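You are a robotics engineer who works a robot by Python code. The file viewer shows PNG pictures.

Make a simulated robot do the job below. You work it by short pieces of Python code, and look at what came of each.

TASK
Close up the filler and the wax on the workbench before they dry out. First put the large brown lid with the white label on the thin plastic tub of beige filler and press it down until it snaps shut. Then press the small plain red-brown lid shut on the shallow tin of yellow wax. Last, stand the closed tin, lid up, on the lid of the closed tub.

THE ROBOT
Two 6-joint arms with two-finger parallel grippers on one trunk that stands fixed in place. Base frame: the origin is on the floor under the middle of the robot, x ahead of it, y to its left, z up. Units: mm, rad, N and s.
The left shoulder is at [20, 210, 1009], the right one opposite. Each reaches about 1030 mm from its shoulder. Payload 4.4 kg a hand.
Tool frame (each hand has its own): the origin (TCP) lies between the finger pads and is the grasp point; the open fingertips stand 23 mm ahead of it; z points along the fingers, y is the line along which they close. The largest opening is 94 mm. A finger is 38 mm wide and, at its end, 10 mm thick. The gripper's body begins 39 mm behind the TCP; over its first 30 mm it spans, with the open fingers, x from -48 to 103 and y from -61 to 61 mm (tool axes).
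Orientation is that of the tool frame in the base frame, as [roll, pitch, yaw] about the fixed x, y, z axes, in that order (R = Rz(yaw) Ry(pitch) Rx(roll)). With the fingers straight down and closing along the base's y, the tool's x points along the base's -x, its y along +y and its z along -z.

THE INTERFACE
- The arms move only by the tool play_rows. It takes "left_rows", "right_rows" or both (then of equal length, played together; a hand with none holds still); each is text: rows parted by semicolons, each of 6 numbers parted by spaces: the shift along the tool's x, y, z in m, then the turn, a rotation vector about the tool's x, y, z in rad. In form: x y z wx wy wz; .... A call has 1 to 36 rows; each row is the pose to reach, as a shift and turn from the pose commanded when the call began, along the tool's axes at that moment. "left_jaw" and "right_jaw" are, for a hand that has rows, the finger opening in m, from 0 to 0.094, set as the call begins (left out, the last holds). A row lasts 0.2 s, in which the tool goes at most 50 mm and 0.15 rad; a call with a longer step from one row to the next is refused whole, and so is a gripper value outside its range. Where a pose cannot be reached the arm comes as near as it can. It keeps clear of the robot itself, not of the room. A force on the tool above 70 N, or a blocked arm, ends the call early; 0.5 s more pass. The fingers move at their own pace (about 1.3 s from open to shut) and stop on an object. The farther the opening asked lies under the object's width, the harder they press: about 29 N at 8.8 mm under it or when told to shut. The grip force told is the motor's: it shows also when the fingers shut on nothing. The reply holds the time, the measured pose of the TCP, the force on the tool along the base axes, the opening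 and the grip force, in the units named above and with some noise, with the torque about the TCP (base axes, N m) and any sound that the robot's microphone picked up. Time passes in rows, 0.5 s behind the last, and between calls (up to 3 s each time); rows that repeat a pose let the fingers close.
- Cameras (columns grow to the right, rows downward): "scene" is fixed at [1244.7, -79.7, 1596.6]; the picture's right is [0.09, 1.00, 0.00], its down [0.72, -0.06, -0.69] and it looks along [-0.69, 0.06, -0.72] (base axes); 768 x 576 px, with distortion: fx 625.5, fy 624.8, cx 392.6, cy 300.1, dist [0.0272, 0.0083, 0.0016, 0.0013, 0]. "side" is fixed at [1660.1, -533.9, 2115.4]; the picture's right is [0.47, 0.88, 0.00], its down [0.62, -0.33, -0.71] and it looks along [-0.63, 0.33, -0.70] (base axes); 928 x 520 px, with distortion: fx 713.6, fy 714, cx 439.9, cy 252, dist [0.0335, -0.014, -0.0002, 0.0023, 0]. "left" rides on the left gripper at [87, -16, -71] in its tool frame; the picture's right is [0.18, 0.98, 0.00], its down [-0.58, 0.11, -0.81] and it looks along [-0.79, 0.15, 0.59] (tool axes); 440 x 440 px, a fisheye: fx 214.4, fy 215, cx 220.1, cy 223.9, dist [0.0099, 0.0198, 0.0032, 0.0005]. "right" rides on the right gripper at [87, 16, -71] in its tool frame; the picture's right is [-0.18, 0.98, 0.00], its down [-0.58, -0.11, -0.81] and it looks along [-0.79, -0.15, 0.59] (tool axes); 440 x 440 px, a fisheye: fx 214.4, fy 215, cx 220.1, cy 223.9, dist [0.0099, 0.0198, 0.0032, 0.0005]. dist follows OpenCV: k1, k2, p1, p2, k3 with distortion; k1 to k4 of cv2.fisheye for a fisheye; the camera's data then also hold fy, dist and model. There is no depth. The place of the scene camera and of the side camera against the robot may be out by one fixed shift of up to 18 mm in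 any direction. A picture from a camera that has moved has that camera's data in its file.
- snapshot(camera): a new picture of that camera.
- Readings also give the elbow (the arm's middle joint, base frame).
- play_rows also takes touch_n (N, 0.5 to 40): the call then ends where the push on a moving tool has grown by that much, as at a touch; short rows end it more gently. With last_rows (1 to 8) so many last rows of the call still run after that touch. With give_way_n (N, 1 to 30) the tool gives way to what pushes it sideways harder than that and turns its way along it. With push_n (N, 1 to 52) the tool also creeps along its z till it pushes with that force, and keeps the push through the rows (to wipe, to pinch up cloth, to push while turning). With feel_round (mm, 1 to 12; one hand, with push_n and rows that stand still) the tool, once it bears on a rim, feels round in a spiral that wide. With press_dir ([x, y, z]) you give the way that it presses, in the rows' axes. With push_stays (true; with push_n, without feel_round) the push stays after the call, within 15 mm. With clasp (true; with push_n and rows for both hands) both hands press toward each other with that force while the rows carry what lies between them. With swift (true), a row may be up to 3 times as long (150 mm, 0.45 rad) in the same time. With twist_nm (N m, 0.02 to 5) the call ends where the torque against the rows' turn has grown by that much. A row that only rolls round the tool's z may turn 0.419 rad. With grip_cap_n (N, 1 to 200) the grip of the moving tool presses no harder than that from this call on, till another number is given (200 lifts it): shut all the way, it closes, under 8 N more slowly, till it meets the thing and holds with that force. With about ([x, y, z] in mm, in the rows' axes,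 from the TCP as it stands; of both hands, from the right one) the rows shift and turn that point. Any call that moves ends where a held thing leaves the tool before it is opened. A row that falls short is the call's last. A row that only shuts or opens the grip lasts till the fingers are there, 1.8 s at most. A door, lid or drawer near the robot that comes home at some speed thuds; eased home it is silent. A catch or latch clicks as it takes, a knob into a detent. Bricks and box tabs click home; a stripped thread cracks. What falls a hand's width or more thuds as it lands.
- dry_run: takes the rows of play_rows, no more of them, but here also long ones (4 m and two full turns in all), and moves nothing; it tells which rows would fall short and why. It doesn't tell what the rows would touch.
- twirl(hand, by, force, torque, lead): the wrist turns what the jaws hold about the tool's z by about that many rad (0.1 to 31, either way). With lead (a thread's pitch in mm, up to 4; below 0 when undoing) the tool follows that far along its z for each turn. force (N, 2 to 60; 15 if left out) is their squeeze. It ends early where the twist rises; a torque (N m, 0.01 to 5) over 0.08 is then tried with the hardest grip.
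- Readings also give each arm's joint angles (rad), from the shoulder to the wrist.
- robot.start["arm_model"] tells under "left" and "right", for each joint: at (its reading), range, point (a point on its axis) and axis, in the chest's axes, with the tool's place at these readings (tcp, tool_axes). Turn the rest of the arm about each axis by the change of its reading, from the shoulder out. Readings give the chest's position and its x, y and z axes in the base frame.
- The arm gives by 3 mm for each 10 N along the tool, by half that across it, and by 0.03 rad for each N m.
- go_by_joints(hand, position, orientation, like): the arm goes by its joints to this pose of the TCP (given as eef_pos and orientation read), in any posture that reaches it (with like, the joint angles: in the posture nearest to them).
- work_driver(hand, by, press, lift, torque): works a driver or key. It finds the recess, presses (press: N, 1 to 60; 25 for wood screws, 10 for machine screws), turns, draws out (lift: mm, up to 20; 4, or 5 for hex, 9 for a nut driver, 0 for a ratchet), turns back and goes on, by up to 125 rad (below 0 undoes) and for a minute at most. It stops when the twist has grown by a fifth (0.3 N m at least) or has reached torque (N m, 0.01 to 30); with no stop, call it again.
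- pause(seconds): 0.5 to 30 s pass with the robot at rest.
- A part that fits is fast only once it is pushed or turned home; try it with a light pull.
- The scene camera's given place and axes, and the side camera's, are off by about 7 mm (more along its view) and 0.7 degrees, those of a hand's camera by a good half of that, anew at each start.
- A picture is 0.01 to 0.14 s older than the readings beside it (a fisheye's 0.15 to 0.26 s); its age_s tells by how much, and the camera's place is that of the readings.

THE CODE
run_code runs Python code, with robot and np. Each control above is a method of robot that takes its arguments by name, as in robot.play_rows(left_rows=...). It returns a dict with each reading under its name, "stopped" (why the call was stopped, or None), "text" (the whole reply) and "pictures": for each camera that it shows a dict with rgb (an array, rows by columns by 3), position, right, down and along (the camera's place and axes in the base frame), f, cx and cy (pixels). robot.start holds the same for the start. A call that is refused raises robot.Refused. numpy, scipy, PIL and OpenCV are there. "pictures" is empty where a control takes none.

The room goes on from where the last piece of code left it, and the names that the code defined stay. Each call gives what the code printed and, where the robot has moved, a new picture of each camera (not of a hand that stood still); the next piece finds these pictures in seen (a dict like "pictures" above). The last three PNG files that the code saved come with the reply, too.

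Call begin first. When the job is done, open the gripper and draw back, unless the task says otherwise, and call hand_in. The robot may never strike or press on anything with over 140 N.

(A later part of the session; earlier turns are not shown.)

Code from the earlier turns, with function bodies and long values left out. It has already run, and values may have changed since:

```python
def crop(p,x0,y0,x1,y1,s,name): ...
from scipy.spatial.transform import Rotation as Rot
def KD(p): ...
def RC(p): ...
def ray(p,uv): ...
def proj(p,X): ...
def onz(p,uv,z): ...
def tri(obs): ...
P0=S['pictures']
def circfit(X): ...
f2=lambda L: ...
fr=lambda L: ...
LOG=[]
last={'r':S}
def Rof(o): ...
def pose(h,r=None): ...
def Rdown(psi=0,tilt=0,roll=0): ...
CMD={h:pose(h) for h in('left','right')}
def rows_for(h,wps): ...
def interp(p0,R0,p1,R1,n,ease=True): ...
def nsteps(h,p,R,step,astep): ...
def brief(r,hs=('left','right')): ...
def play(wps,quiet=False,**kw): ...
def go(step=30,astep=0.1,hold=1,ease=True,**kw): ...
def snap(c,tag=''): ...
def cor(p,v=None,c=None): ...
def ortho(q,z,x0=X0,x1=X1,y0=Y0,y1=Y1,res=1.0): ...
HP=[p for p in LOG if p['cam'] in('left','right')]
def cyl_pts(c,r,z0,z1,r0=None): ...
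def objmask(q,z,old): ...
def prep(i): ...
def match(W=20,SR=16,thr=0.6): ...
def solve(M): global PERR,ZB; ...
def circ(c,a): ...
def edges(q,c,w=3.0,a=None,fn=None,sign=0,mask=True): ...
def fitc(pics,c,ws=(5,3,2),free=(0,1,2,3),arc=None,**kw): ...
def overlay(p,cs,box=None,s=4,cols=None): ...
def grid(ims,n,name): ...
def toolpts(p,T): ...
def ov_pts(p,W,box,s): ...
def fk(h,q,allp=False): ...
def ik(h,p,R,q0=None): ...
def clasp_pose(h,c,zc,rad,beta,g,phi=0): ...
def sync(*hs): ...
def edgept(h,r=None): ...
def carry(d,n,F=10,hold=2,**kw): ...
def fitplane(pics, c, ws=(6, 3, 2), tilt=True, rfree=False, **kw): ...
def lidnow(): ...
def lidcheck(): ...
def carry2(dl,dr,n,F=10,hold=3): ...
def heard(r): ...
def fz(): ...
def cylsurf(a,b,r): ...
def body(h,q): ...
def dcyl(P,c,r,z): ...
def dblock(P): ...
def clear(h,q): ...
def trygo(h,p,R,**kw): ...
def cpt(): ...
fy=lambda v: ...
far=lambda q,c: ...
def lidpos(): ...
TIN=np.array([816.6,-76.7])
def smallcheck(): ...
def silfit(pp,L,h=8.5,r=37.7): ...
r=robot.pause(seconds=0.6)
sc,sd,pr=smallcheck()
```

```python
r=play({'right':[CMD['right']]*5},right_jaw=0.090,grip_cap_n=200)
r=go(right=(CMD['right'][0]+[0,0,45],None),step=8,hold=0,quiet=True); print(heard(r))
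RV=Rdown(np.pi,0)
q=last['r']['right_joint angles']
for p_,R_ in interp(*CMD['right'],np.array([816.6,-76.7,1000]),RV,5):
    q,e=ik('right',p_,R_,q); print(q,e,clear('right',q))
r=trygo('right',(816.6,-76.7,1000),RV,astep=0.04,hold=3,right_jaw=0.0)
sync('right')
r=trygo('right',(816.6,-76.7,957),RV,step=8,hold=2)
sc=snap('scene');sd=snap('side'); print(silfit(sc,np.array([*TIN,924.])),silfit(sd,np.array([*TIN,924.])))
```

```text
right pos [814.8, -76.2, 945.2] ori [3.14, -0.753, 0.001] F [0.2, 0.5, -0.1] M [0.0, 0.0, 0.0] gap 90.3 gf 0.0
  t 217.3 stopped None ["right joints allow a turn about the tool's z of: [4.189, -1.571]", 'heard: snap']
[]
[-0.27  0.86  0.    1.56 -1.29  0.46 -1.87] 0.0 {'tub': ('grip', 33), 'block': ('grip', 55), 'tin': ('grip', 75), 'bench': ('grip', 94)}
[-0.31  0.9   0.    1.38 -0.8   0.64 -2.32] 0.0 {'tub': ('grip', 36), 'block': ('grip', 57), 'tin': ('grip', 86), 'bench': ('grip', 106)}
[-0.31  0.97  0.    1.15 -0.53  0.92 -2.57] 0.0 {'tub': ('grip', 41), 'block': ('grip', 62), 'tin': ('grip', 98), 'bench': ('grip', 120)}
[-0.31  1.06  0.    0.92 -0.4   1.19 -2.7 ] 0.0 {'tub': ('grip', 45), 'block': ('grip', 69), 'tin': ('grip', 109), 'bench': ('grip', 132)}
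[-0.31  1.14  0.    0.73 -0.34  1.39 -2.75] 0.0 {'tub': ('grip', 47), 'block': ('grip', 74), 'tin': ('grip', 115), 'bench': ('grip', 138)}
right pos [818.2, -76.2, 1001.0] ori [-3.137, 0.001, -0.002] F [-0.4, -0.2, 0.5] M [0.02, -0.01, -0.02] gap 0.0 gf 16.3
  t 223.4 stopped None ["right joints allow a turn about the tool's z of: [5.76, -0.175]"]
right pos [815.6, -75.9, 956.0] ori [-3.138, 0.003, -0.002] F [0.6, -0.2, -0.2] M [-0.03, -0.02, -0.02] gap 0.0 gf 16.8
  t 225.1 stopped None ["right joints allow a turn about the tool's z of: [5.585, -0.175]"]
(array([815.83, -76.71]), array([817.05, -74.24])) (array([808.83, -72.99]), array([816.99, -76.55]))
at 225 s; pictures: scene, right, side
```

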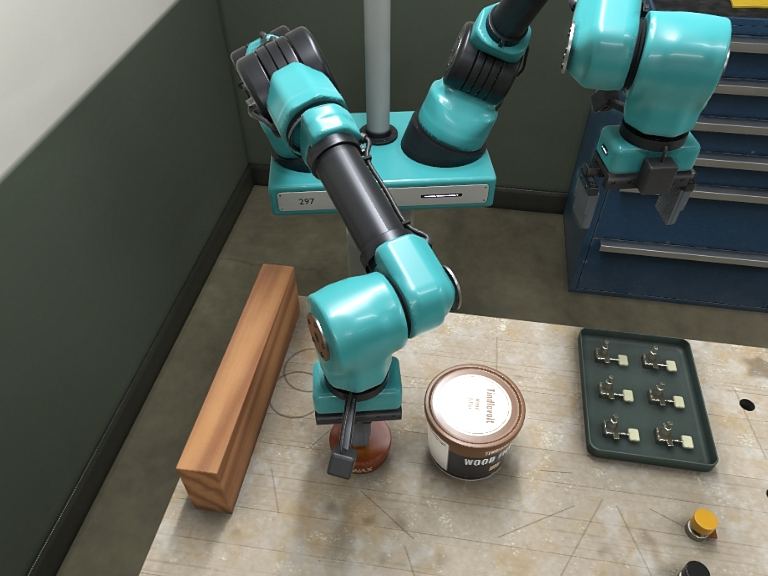

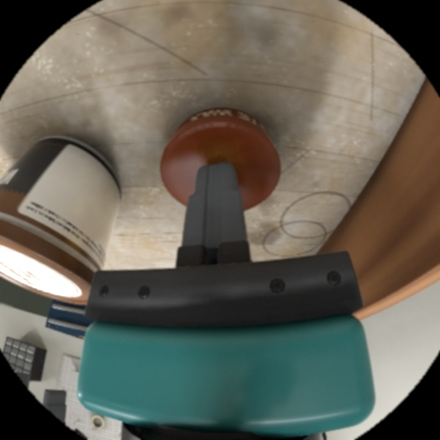

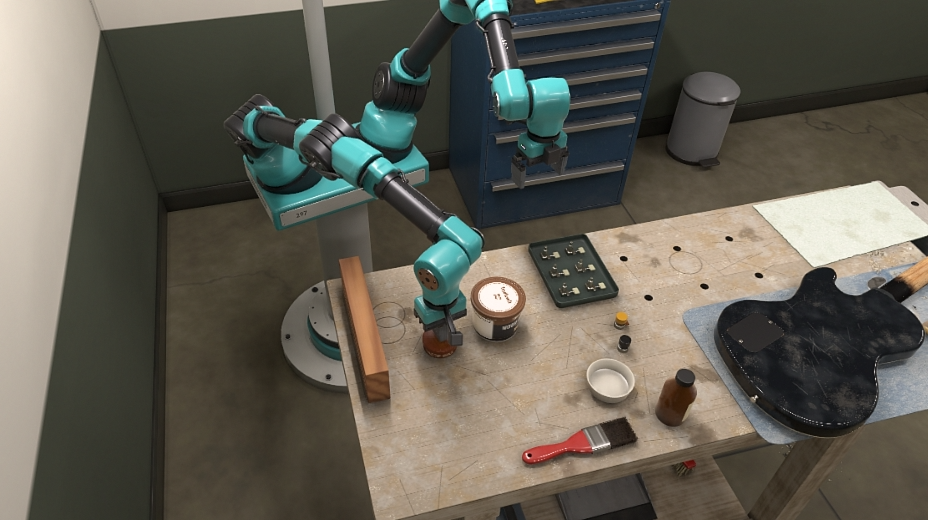

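```python
sync('right')
r=go(right=((816.6,-76.7,940),RV),step=1.0,ease=False,hold=0,touch_n=2)
for F in(10,20,28):
    r=play({'right':[CMD['right']]*8},push_n=F)
r=go(right=(CMD['right'][0]+[0,0,20],None),step=3,hold=0)
sync('right')
r=trygo('right',(812,-76.7,985),Rdown(np.pi,0.28),step=8,astep=0.05,hold=5,right_jaw=0.092)
pr=snap('right');sc=snap('scene');sd=snap('side')
print(silfit(sc,np.array([*TIN,924.])),silfit(sd,np.array([*TIN,924.])))
cs=[(*TIN,924,37.7),(*TIN,915.5,37.7),(*TIN,900,35.5)]
grid([overlay(p,cs,s=600) for p in(pr,sc,sd)],3,'a.png')
```

```text
right pos [816.4, -78.0, 947.4] ori [3.138, 0.004, -0.002] F [0.1, 0.4, 0.8] M [-0.02, -0.02, -0.01] gap 0.0 gf 16.0
  t 227.9 stopped stopped in row 11 (right hand): the force on the tool changed by as much as was asked; the commanded pose now lies on the row's line, as far along as the tool got ["right joints allow a turn about the tool's z of: [5.585, -0.175]", "stopped in row 11 (right hand): the force on the tool changed by as much as was asked; the commanded pose now lies on the row's line, as far along as the tool got"]
right pos [816.5, -78.0, 947.2] ori [3.138, -0.001, -0.002] F [-1.1, 0.5, 9.4] M [0.0, -0.01, -0.01] gap 0.0 gf 16.2
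  t 229.6 stopped None ["right joints allow a turn about the tool's z of: [5.585, -0.175]"]
right pos [816.5, -78.1, 947.1] ori [3.141, -0.003, -0.004] F [-2.2, 0.6, 18.7] M [-0.02, 0.13, -0.02] gap 0.0 gf 16.2
  t 231.4 stopped None ["right joints allow a turn about the tool's z of: [5.585, -0.175]"]
right pos [816.4, -78.1, 947.0] ori [3.138, -0.007, -0.002] F [2.1, 0.6, 28.4] M [0.03, 0.18, -0.01] gap 0.0 gf 16.3
  t 233.2 stopped None ["right joints allow a turn about the tool's z of: [5.585, -0.175]"]
right pos [815.7, -75.6, 954.4] ori [3.138, 0.001, -0.004] F [-0.4, 0.1, 0.3] M [0.04, 0.02, -0.03] gap 0.0 gf 16.5
  t 234.9 stopped None ["right joints allow a turn about the tool's z of: [5.585, -0.175]"]
right pos [812.4, -78.3, 983.5] ori [-3.141, -0.28, 0.003] F [0.5, -0.8, -0.9] M [0.02, 0.03, -0.03] gap 91.9 gf 0.1
  t 237.2 stopped None ["right joints allow a turn about the tool's z of: [5.585, -0.349]"]
(array([815.52, -76.25]), array([816.63, -74.93])) (array([815.7 , -76.34]), array([816.08, -76.34]))
at 237 s; pictures: scene, right, side, a.png
```

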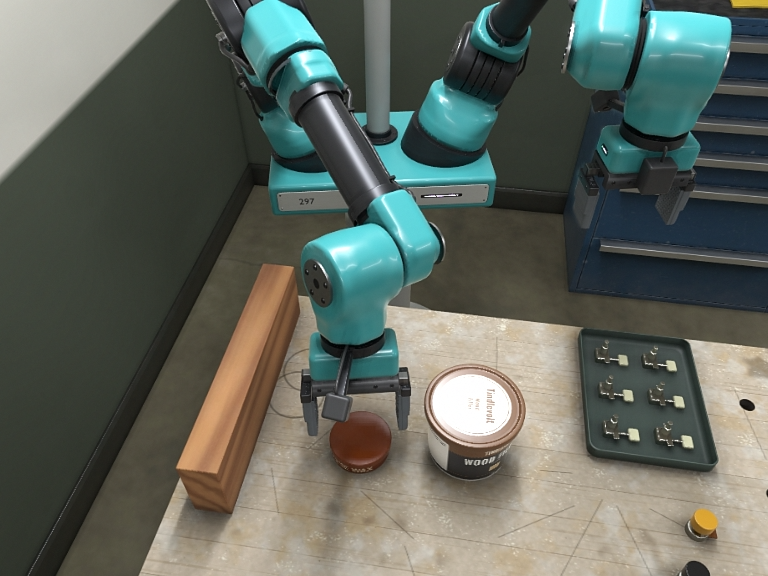

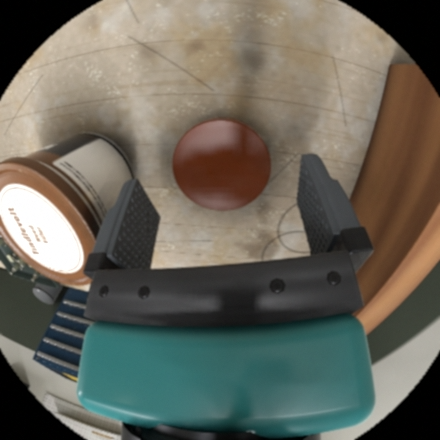

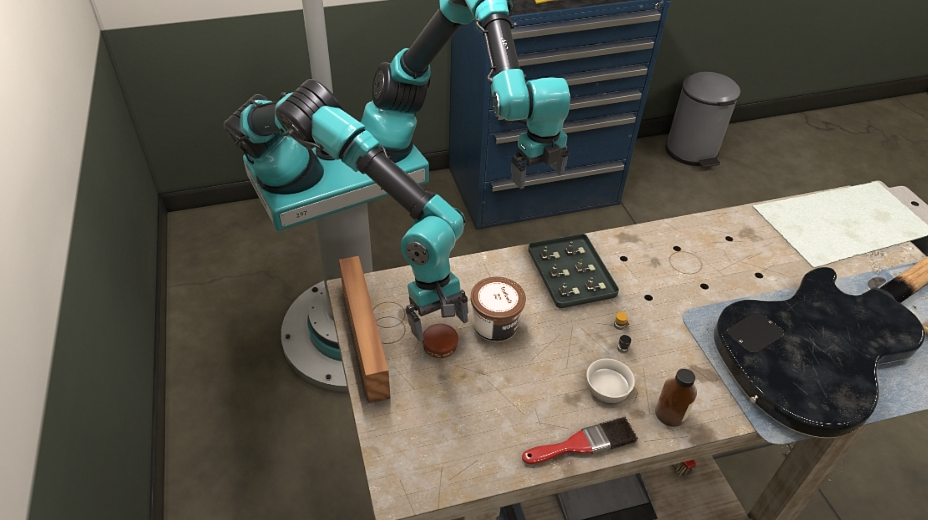

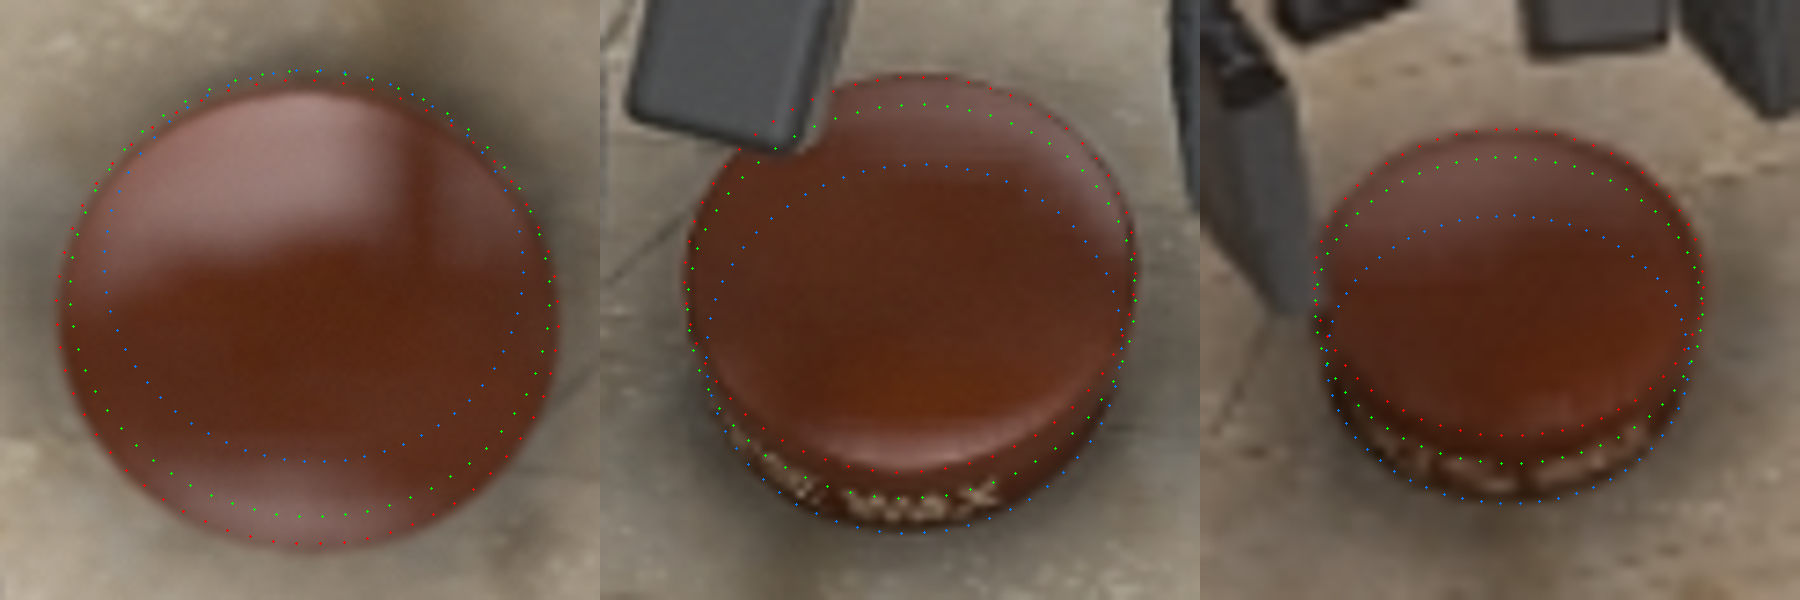

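```python
RT=Rdown(np.pi,0.28); tipc=np.array([0,0,23.])
for c in((816,-76.5,912),(816,-76.5,1025),(824,56,1025),(824,56,1004)):
    q,e=ik('right',np.array(c)-RT@tipc,RT); print(c,q,e,clear('right',q))
sync('right')
r=trygo('right',np.array((816,-76.5,911))-RT@tipc,RT,step=5,hold=2); print(pose('right')[0]+pose('right')[1]@tipc)
r=robot.pause(seconds=1.0); last['r']=r; f0=np.array(r['right_contact_force']); print(f0)
r=play({'right':[CMD['right']]*9},right_jaw=0.0,grip_cap_n=15)
pa=snap('right')
TT=pose('right')[1].T@(np.array([816,-76.5,900])-pose('right')[0])
r=go(right=(CMD['right'][0]+[0,0,12],None),step=2,hold=2)
r=robot.pause(seconds=1.5); last['r']=r; brief(r,['right'])
pb=snap('right');sc=snap('scene');sd=snap('side')
dz=(pose('right')[0]+pose('right')[1]@TT); print(dz)
cs=[(dz[0],dz[1],dz[2]+24,37.7),(dz[0],dz[1],dz[2],35.5),(*TIN,900,35.5)]
grid([overlay(p,cs,s=600) for p in(pb,sc,sd)],3,'a.png')
```

```text
(816, -76.5, 912) [-0.29  1.01  0.    1.25 -0.59  0.79 -2.5 ] 0.0 {'tub': ('grip', 11), 'block': ('grip', 53), 'tin': ('grip', 40), 'bench': ('grip', 58)}
(816, -76.5, 1025) [-0.34  0.93  0.    1.1  -0.5   1.01 -2.6 ] 0.0 {'tub': ('grip', 88), 'block': ('grip', 95), 'tin': ('grip', 149), 'bench': ('grip', 171)}
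(824, 56, 1025) [-0.48  1.12  0.    0.8  -0.48  1.16 -2.53] 0.0 {'tub': ('grip', 78), 'block': ('grip', 202), 'tin': ('grip', 156), 'bench': ('grip', 171)}
(824, 56, 1004) [-0.47  1.13  0.    0.85 -0.49  1.11 -2.51] 0.0 {'tub': ('grip', 57), 'block': ('grip', 194), 'tin': ('grip', 136), 'bench': ('grip', 150)}
right pos [810.8, -78.6, 932.9] ori [-3.141, -0.28, 0.001] F [0.7, 0.4, -0.8] M [-0.02, -0.02, 0.0] gap 91.9 gf 0.0
  t 239.9 stopped None ["right joints allow a turn about the tool's z of: [5.411, -0.524]"]
[817.16 -78.58 910.8 ]
[-1.2  0.8 -0.1]
right pos [810.8, -78.5, 933.1] ori [-3.141, -0.28, 0.003] F [-0.5, 0.3, -0.6] M [-0.02, -0.02, -0.03] gap 77.2 gf 12.6
  t 243.7 stopped None ["right joints allow a turn about the tool's z of: [5.411, -0.524]"]
right pos [811.4, -76.1, 945.6] ori [-3.141, -0.28, 0.003] F [1.0, -0.2, -1.0] M [-0.02, 0.05, 0.03] gap 77.2 gf 12.9
  t 245.4 stopped None ["right joints allow a turn about the tool's z of: [5.411, -0.349]"]
right pos [811.3, -76.1, 945.5] ori [-3.141, -0.28, 0.003] F [1.1, -0.4, -0.5] M [0.03, 0.02, -0.03] gap 77.2 gf 12.8
  t 246.9 stopped None []
[816.5 -74.1 912.4]
at 247 s; pictures: scene, right, side, a.png
```

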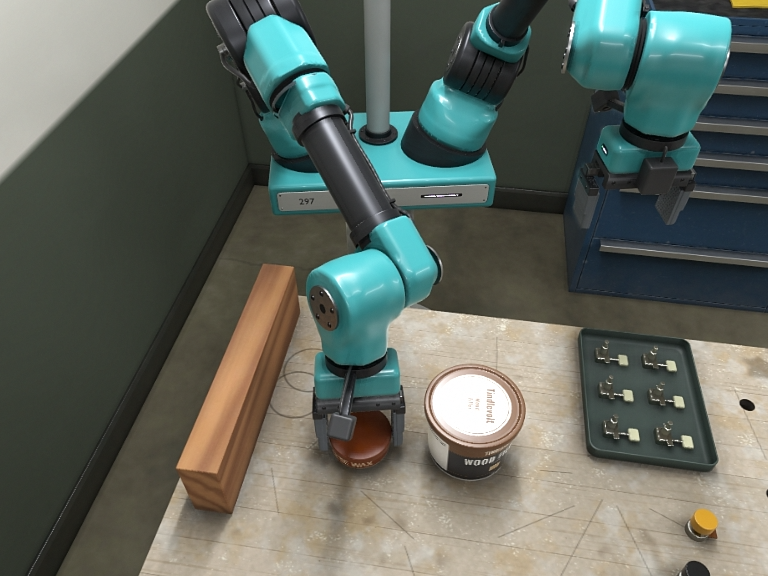

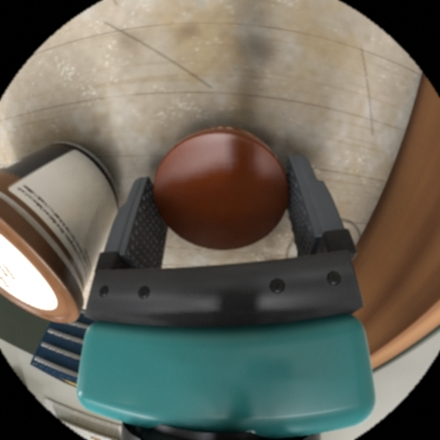

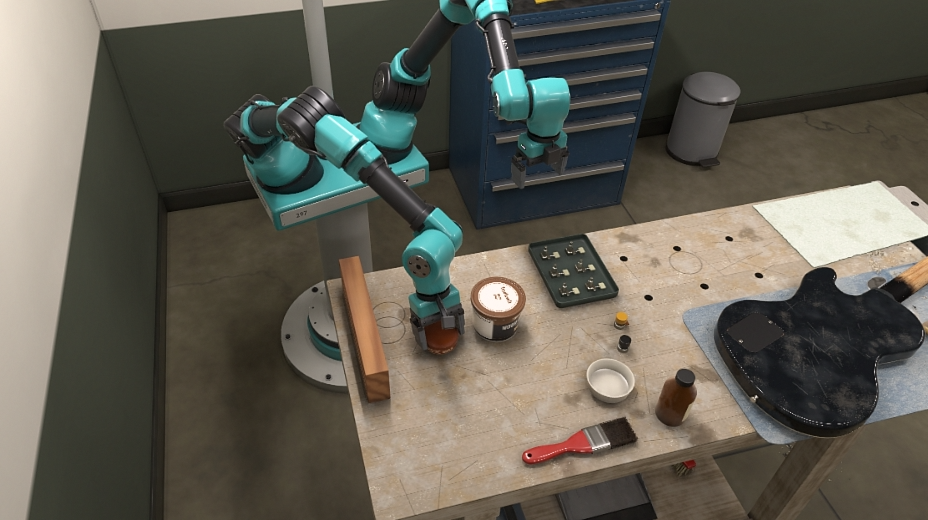

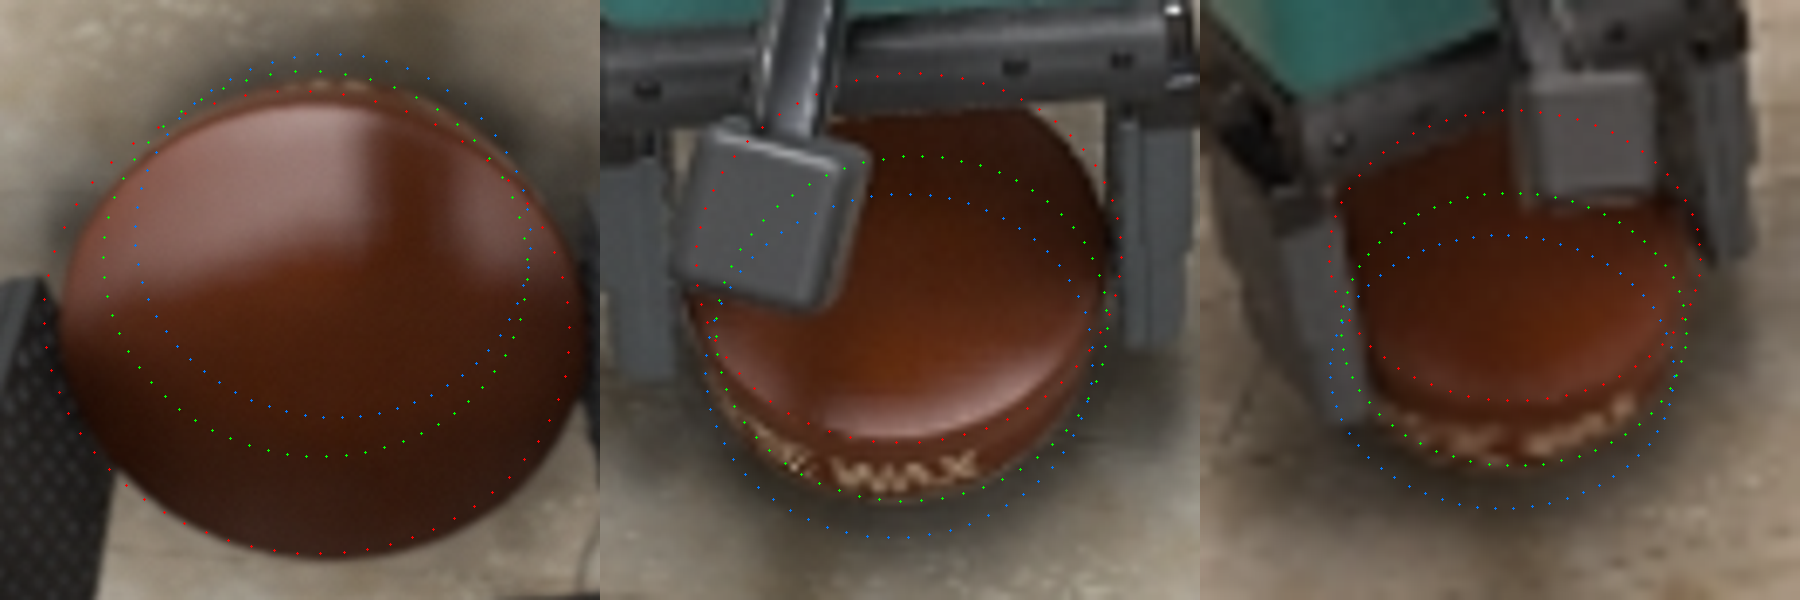

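```python
TT[1]=0
tb=fitplane([sc,sd],(824,56,991,42.32),tilt=False,fn=lambda v:v[...,2],sign=-1,mask=False); print('tub lid',tb)
def tinb(): return pose('right')[0]+pose('right')[1]@TT
sync('right')
r=trygo('right',np.array((816,-78,1010))-RT@TT,RT,step=10,hold=0,quiet=True); print(tinb(),heard(r))
r=trygo('right',np.array((tb[0][0],tb[0][1],1010))-RT@TT,RT,step=10,hold=1,quiet=True); print(tinb(),heard(r))
sync('right')
r=trygo('right',np.array((tb[0][0],tb[0][1],999))-RT@TT,RT,step=3,hold=2); print(tinb())
pb=snap('right');sc=snap('scene');sd=snap('side'); dz=tinb()
cs=[(dz[0],dz[1],dz[2]+24,37.7),(dz[0],dz[1],dz[2],35.5),(*tb[0],42.3)]
grid([overlay(p,cs,s=600) for p in(pb,sc,sd)],3,'a.png')
```

```text
tub lid (array([823.77,  56.33, 991.95]), array([0., 0.]), np.float64(42.32), 0.02)
[ 813.77  -79.25 1009.59] []
[ 821.31   58.82 1008.6 ] []
right pos [820.5, 52.3, 1033.9] ori [-3.141, -0.28, 0.0] F [-1.0, 0.0, -1.7] M [0.02, 0.01, 0.02] gap 77.2 gf 13.0
  t 253.8 stopped None ["right joints allow a turn about the tool's z of: [5.411, -0.349]"]
[ 825.71   52.32 1000.8 ]
at 254 s; pictures: scene, right, side, a.png
```

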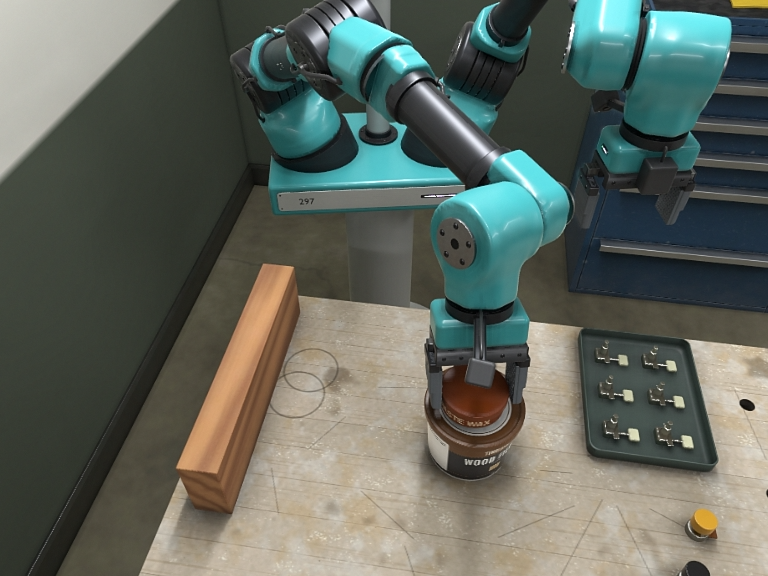

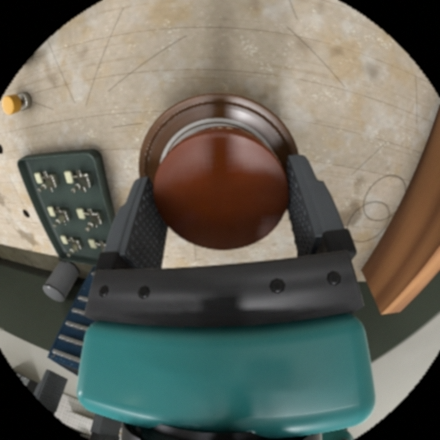

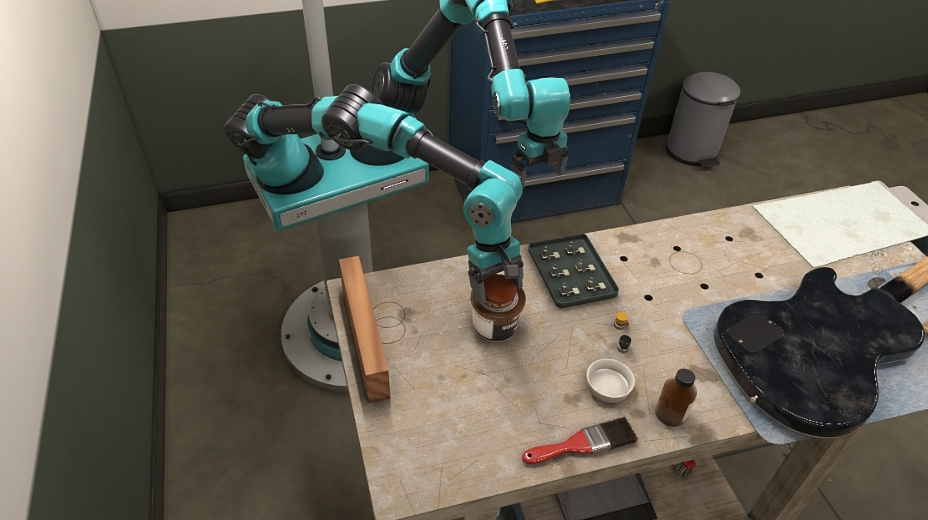

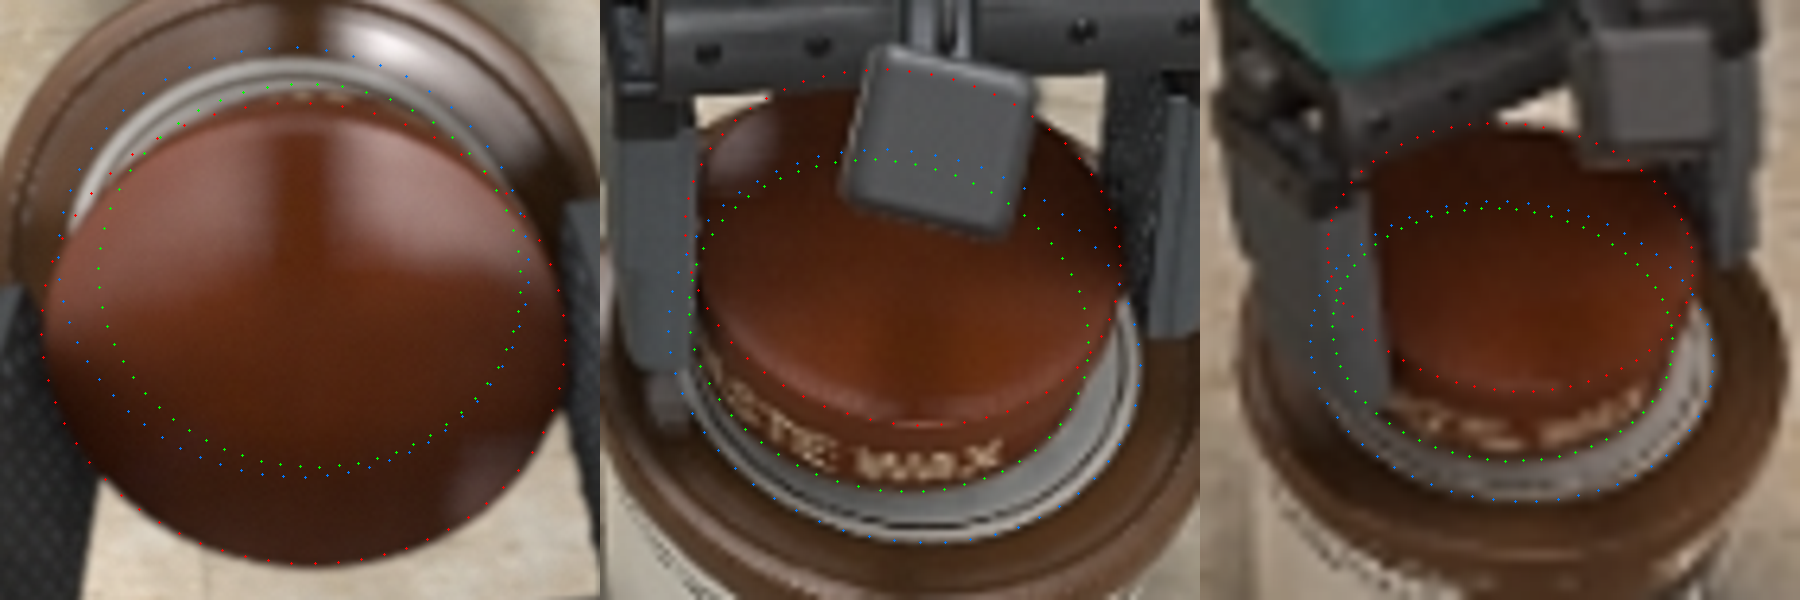

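```python
r=go(right=(CMD['right'][0]+[-1.2,3.0,-3],None),step=1.5,hold=1); print(tinb())
r=go(right=(CMD['right'][0]+[0,0,-10],None),step=0.6,ease=False,hold=0,touch_n=2.5); print(tinb())
assert r['stopped']
r=play({'right':[CMD['right']]*6},right_jaw=0.094,grip_cap_n=200)
r=go(right=(CMD['right'][0]+[0,0,60],None),step=8,hold=0)
r=trygo('right',(700,-200,1150),Rdown(np.pi-0.6,0),step=20,hold=2)
r=robot.pause(seconds=2); last['r']=r; brief(r)
sc=snap('scene');sd=snap('side')
crop(sc,400,330,550,490,6,'a.png'); crop(sd,450,255,550,350,9,'b.png')
```

```text
right pos [818.7, 55.7, 1030.6] ori [-3.141, -0.28, 0.0] F [-0.6, 0.0, -1.0] M [-0.02, 0.02, 0.03] gap 77.2 gf 12.7
  t 254.8 stopped None ["right joints allow a turn about the tool's z of: [5.411, -0.349]"]
[823.91  55.72 997.5 ]
right pos [817.3, 56.0, 1026.0] ori [-3.141, -0.28, 0.0] F [0.1, -1.3, 0.5] M [-0.03, -0.01, 0.01] gap 77.2 gf 13.2
  t 257.1 stopped stopped in row 9 (right hand): the force on the tool changed by as much as was asked; the commanded pose now lies on the row's line, as far along as the tool got ["right joints allow a turn about the tool's z of: [5.411, -0.349]", "stopped in row 9 (right hand): the force on the tool changed by as much as was asked; the commanded pose now lies on the row's line, as far along as the tool got"]
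[822.51  56.02 992.9 ]
right pos [817.3, 56.0, 1026.0] ori [-3.141, -0.28, 0.0] F [-0.5, -0.3, -0.2] M [-0.02, -0.01, 0.02] gap 94.1 gf 0.0
  t 258.9 stopped None ["right joints allow a turn about the tool's z of: [5.411, -0.349]"]
right pos [817.8, 56.7, 1086.8] ori [-3.141, -0.28, -0.002] F [0.8, 0.2, 0.4] M [0.02, -0.01, 0.01] gap 94.1 gf 0.1
  t 260.9 stopped None ["right joints allow a turn about the tool's z of: [5.585, -0.349]"]
right pos [699.5, -198.1, 1148.8] ori [3.141, 0.001, -0.602] F [-0.2, -0.2, 0.5] M [0.0, 0.02, 0.03] gap 94.1 gf 0.0
  t 264.3 stopped None ["right joints allow a turn about the tool's z of: [5.061, -0.698]"]
left pos [640.9, 259.8, 1130.4] ori [-3.139, 0.002, -3.14] F [-0.1, 0.7, -0.3] M [-0.03, -0.01, -0.01] gap 93.9 gf 0.0
right pos [699.7, -197.8, 1148.7] ori [3.141, -0.001, -0.602] F [-0.5, 0.3, 0.7] M [0.0, 0.02, 0.02] gap 94.1 gf 0.1
  t 266.3 stopped None []
at 266 s; pictures: scene, right, side, a.png, b.png
```

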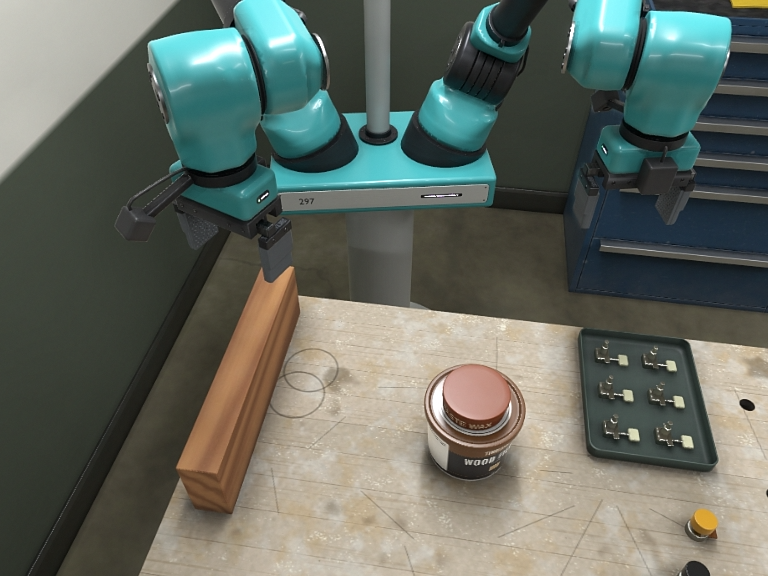

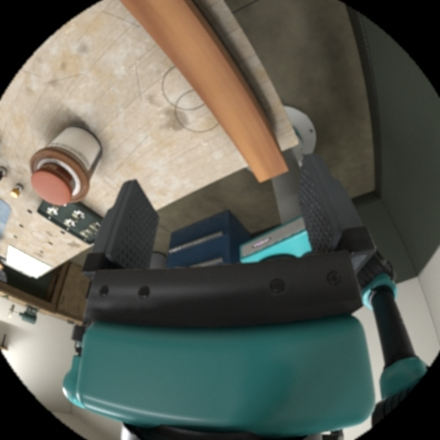

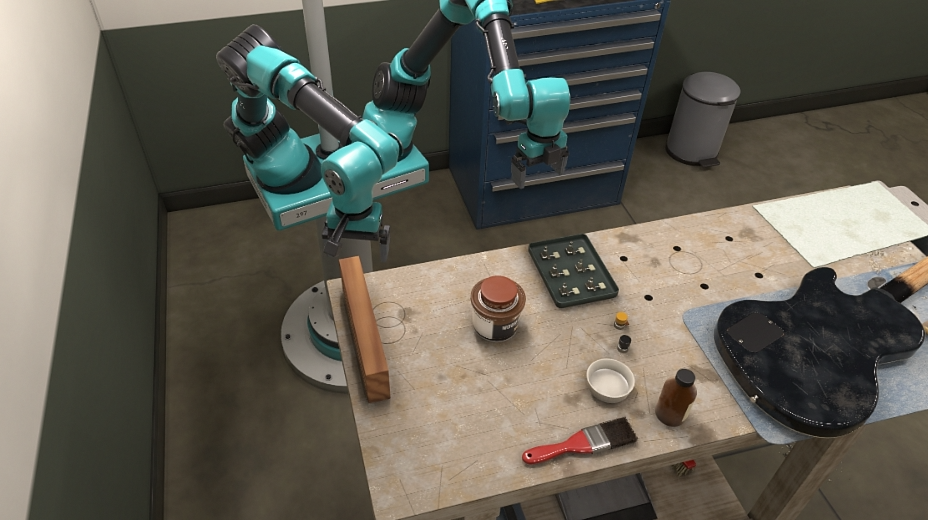

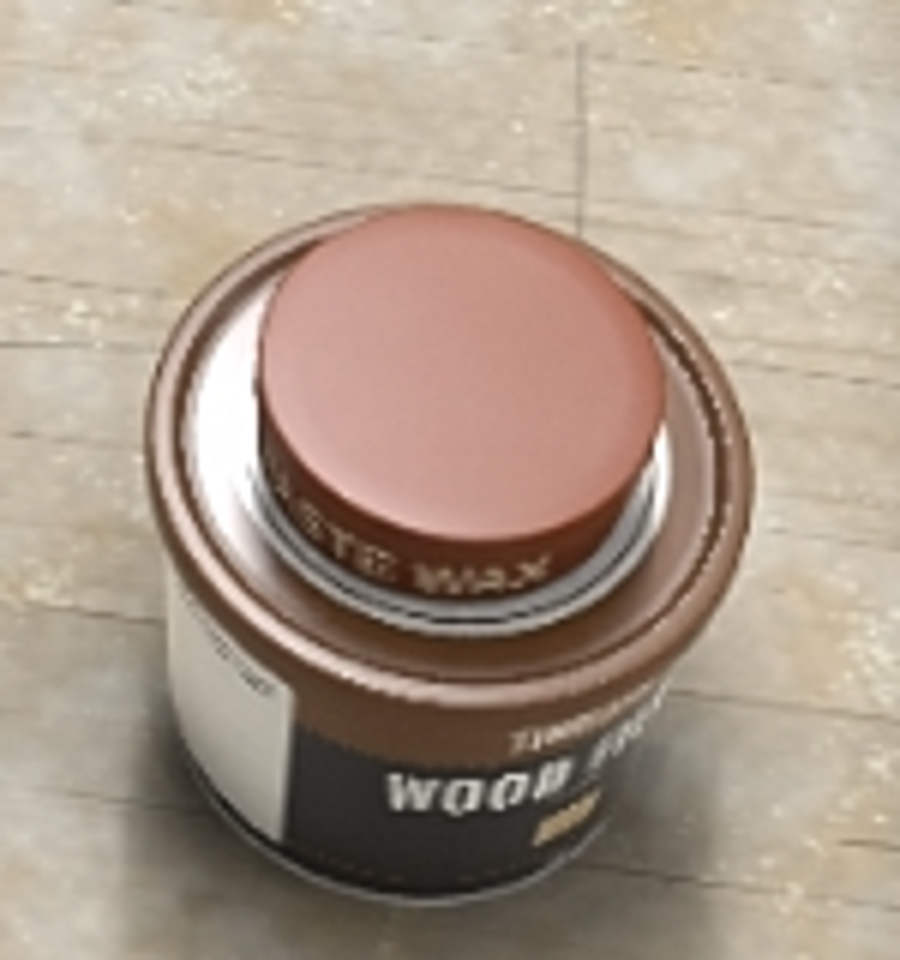

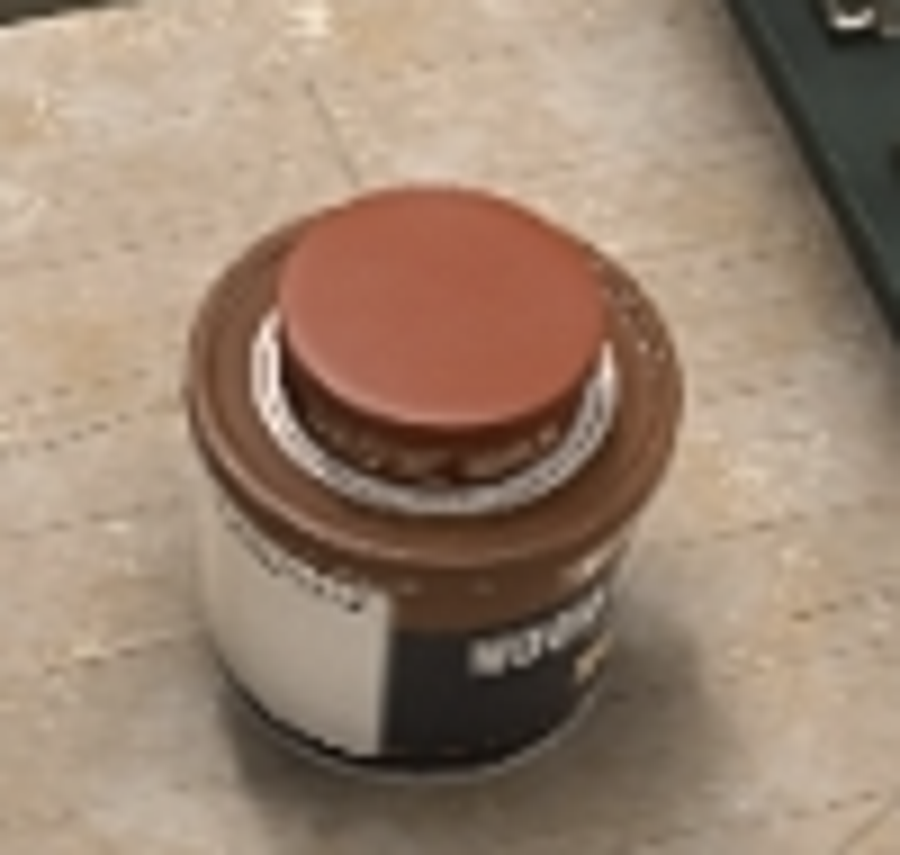

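Request:
hand_in()

```text
Handed in.
```

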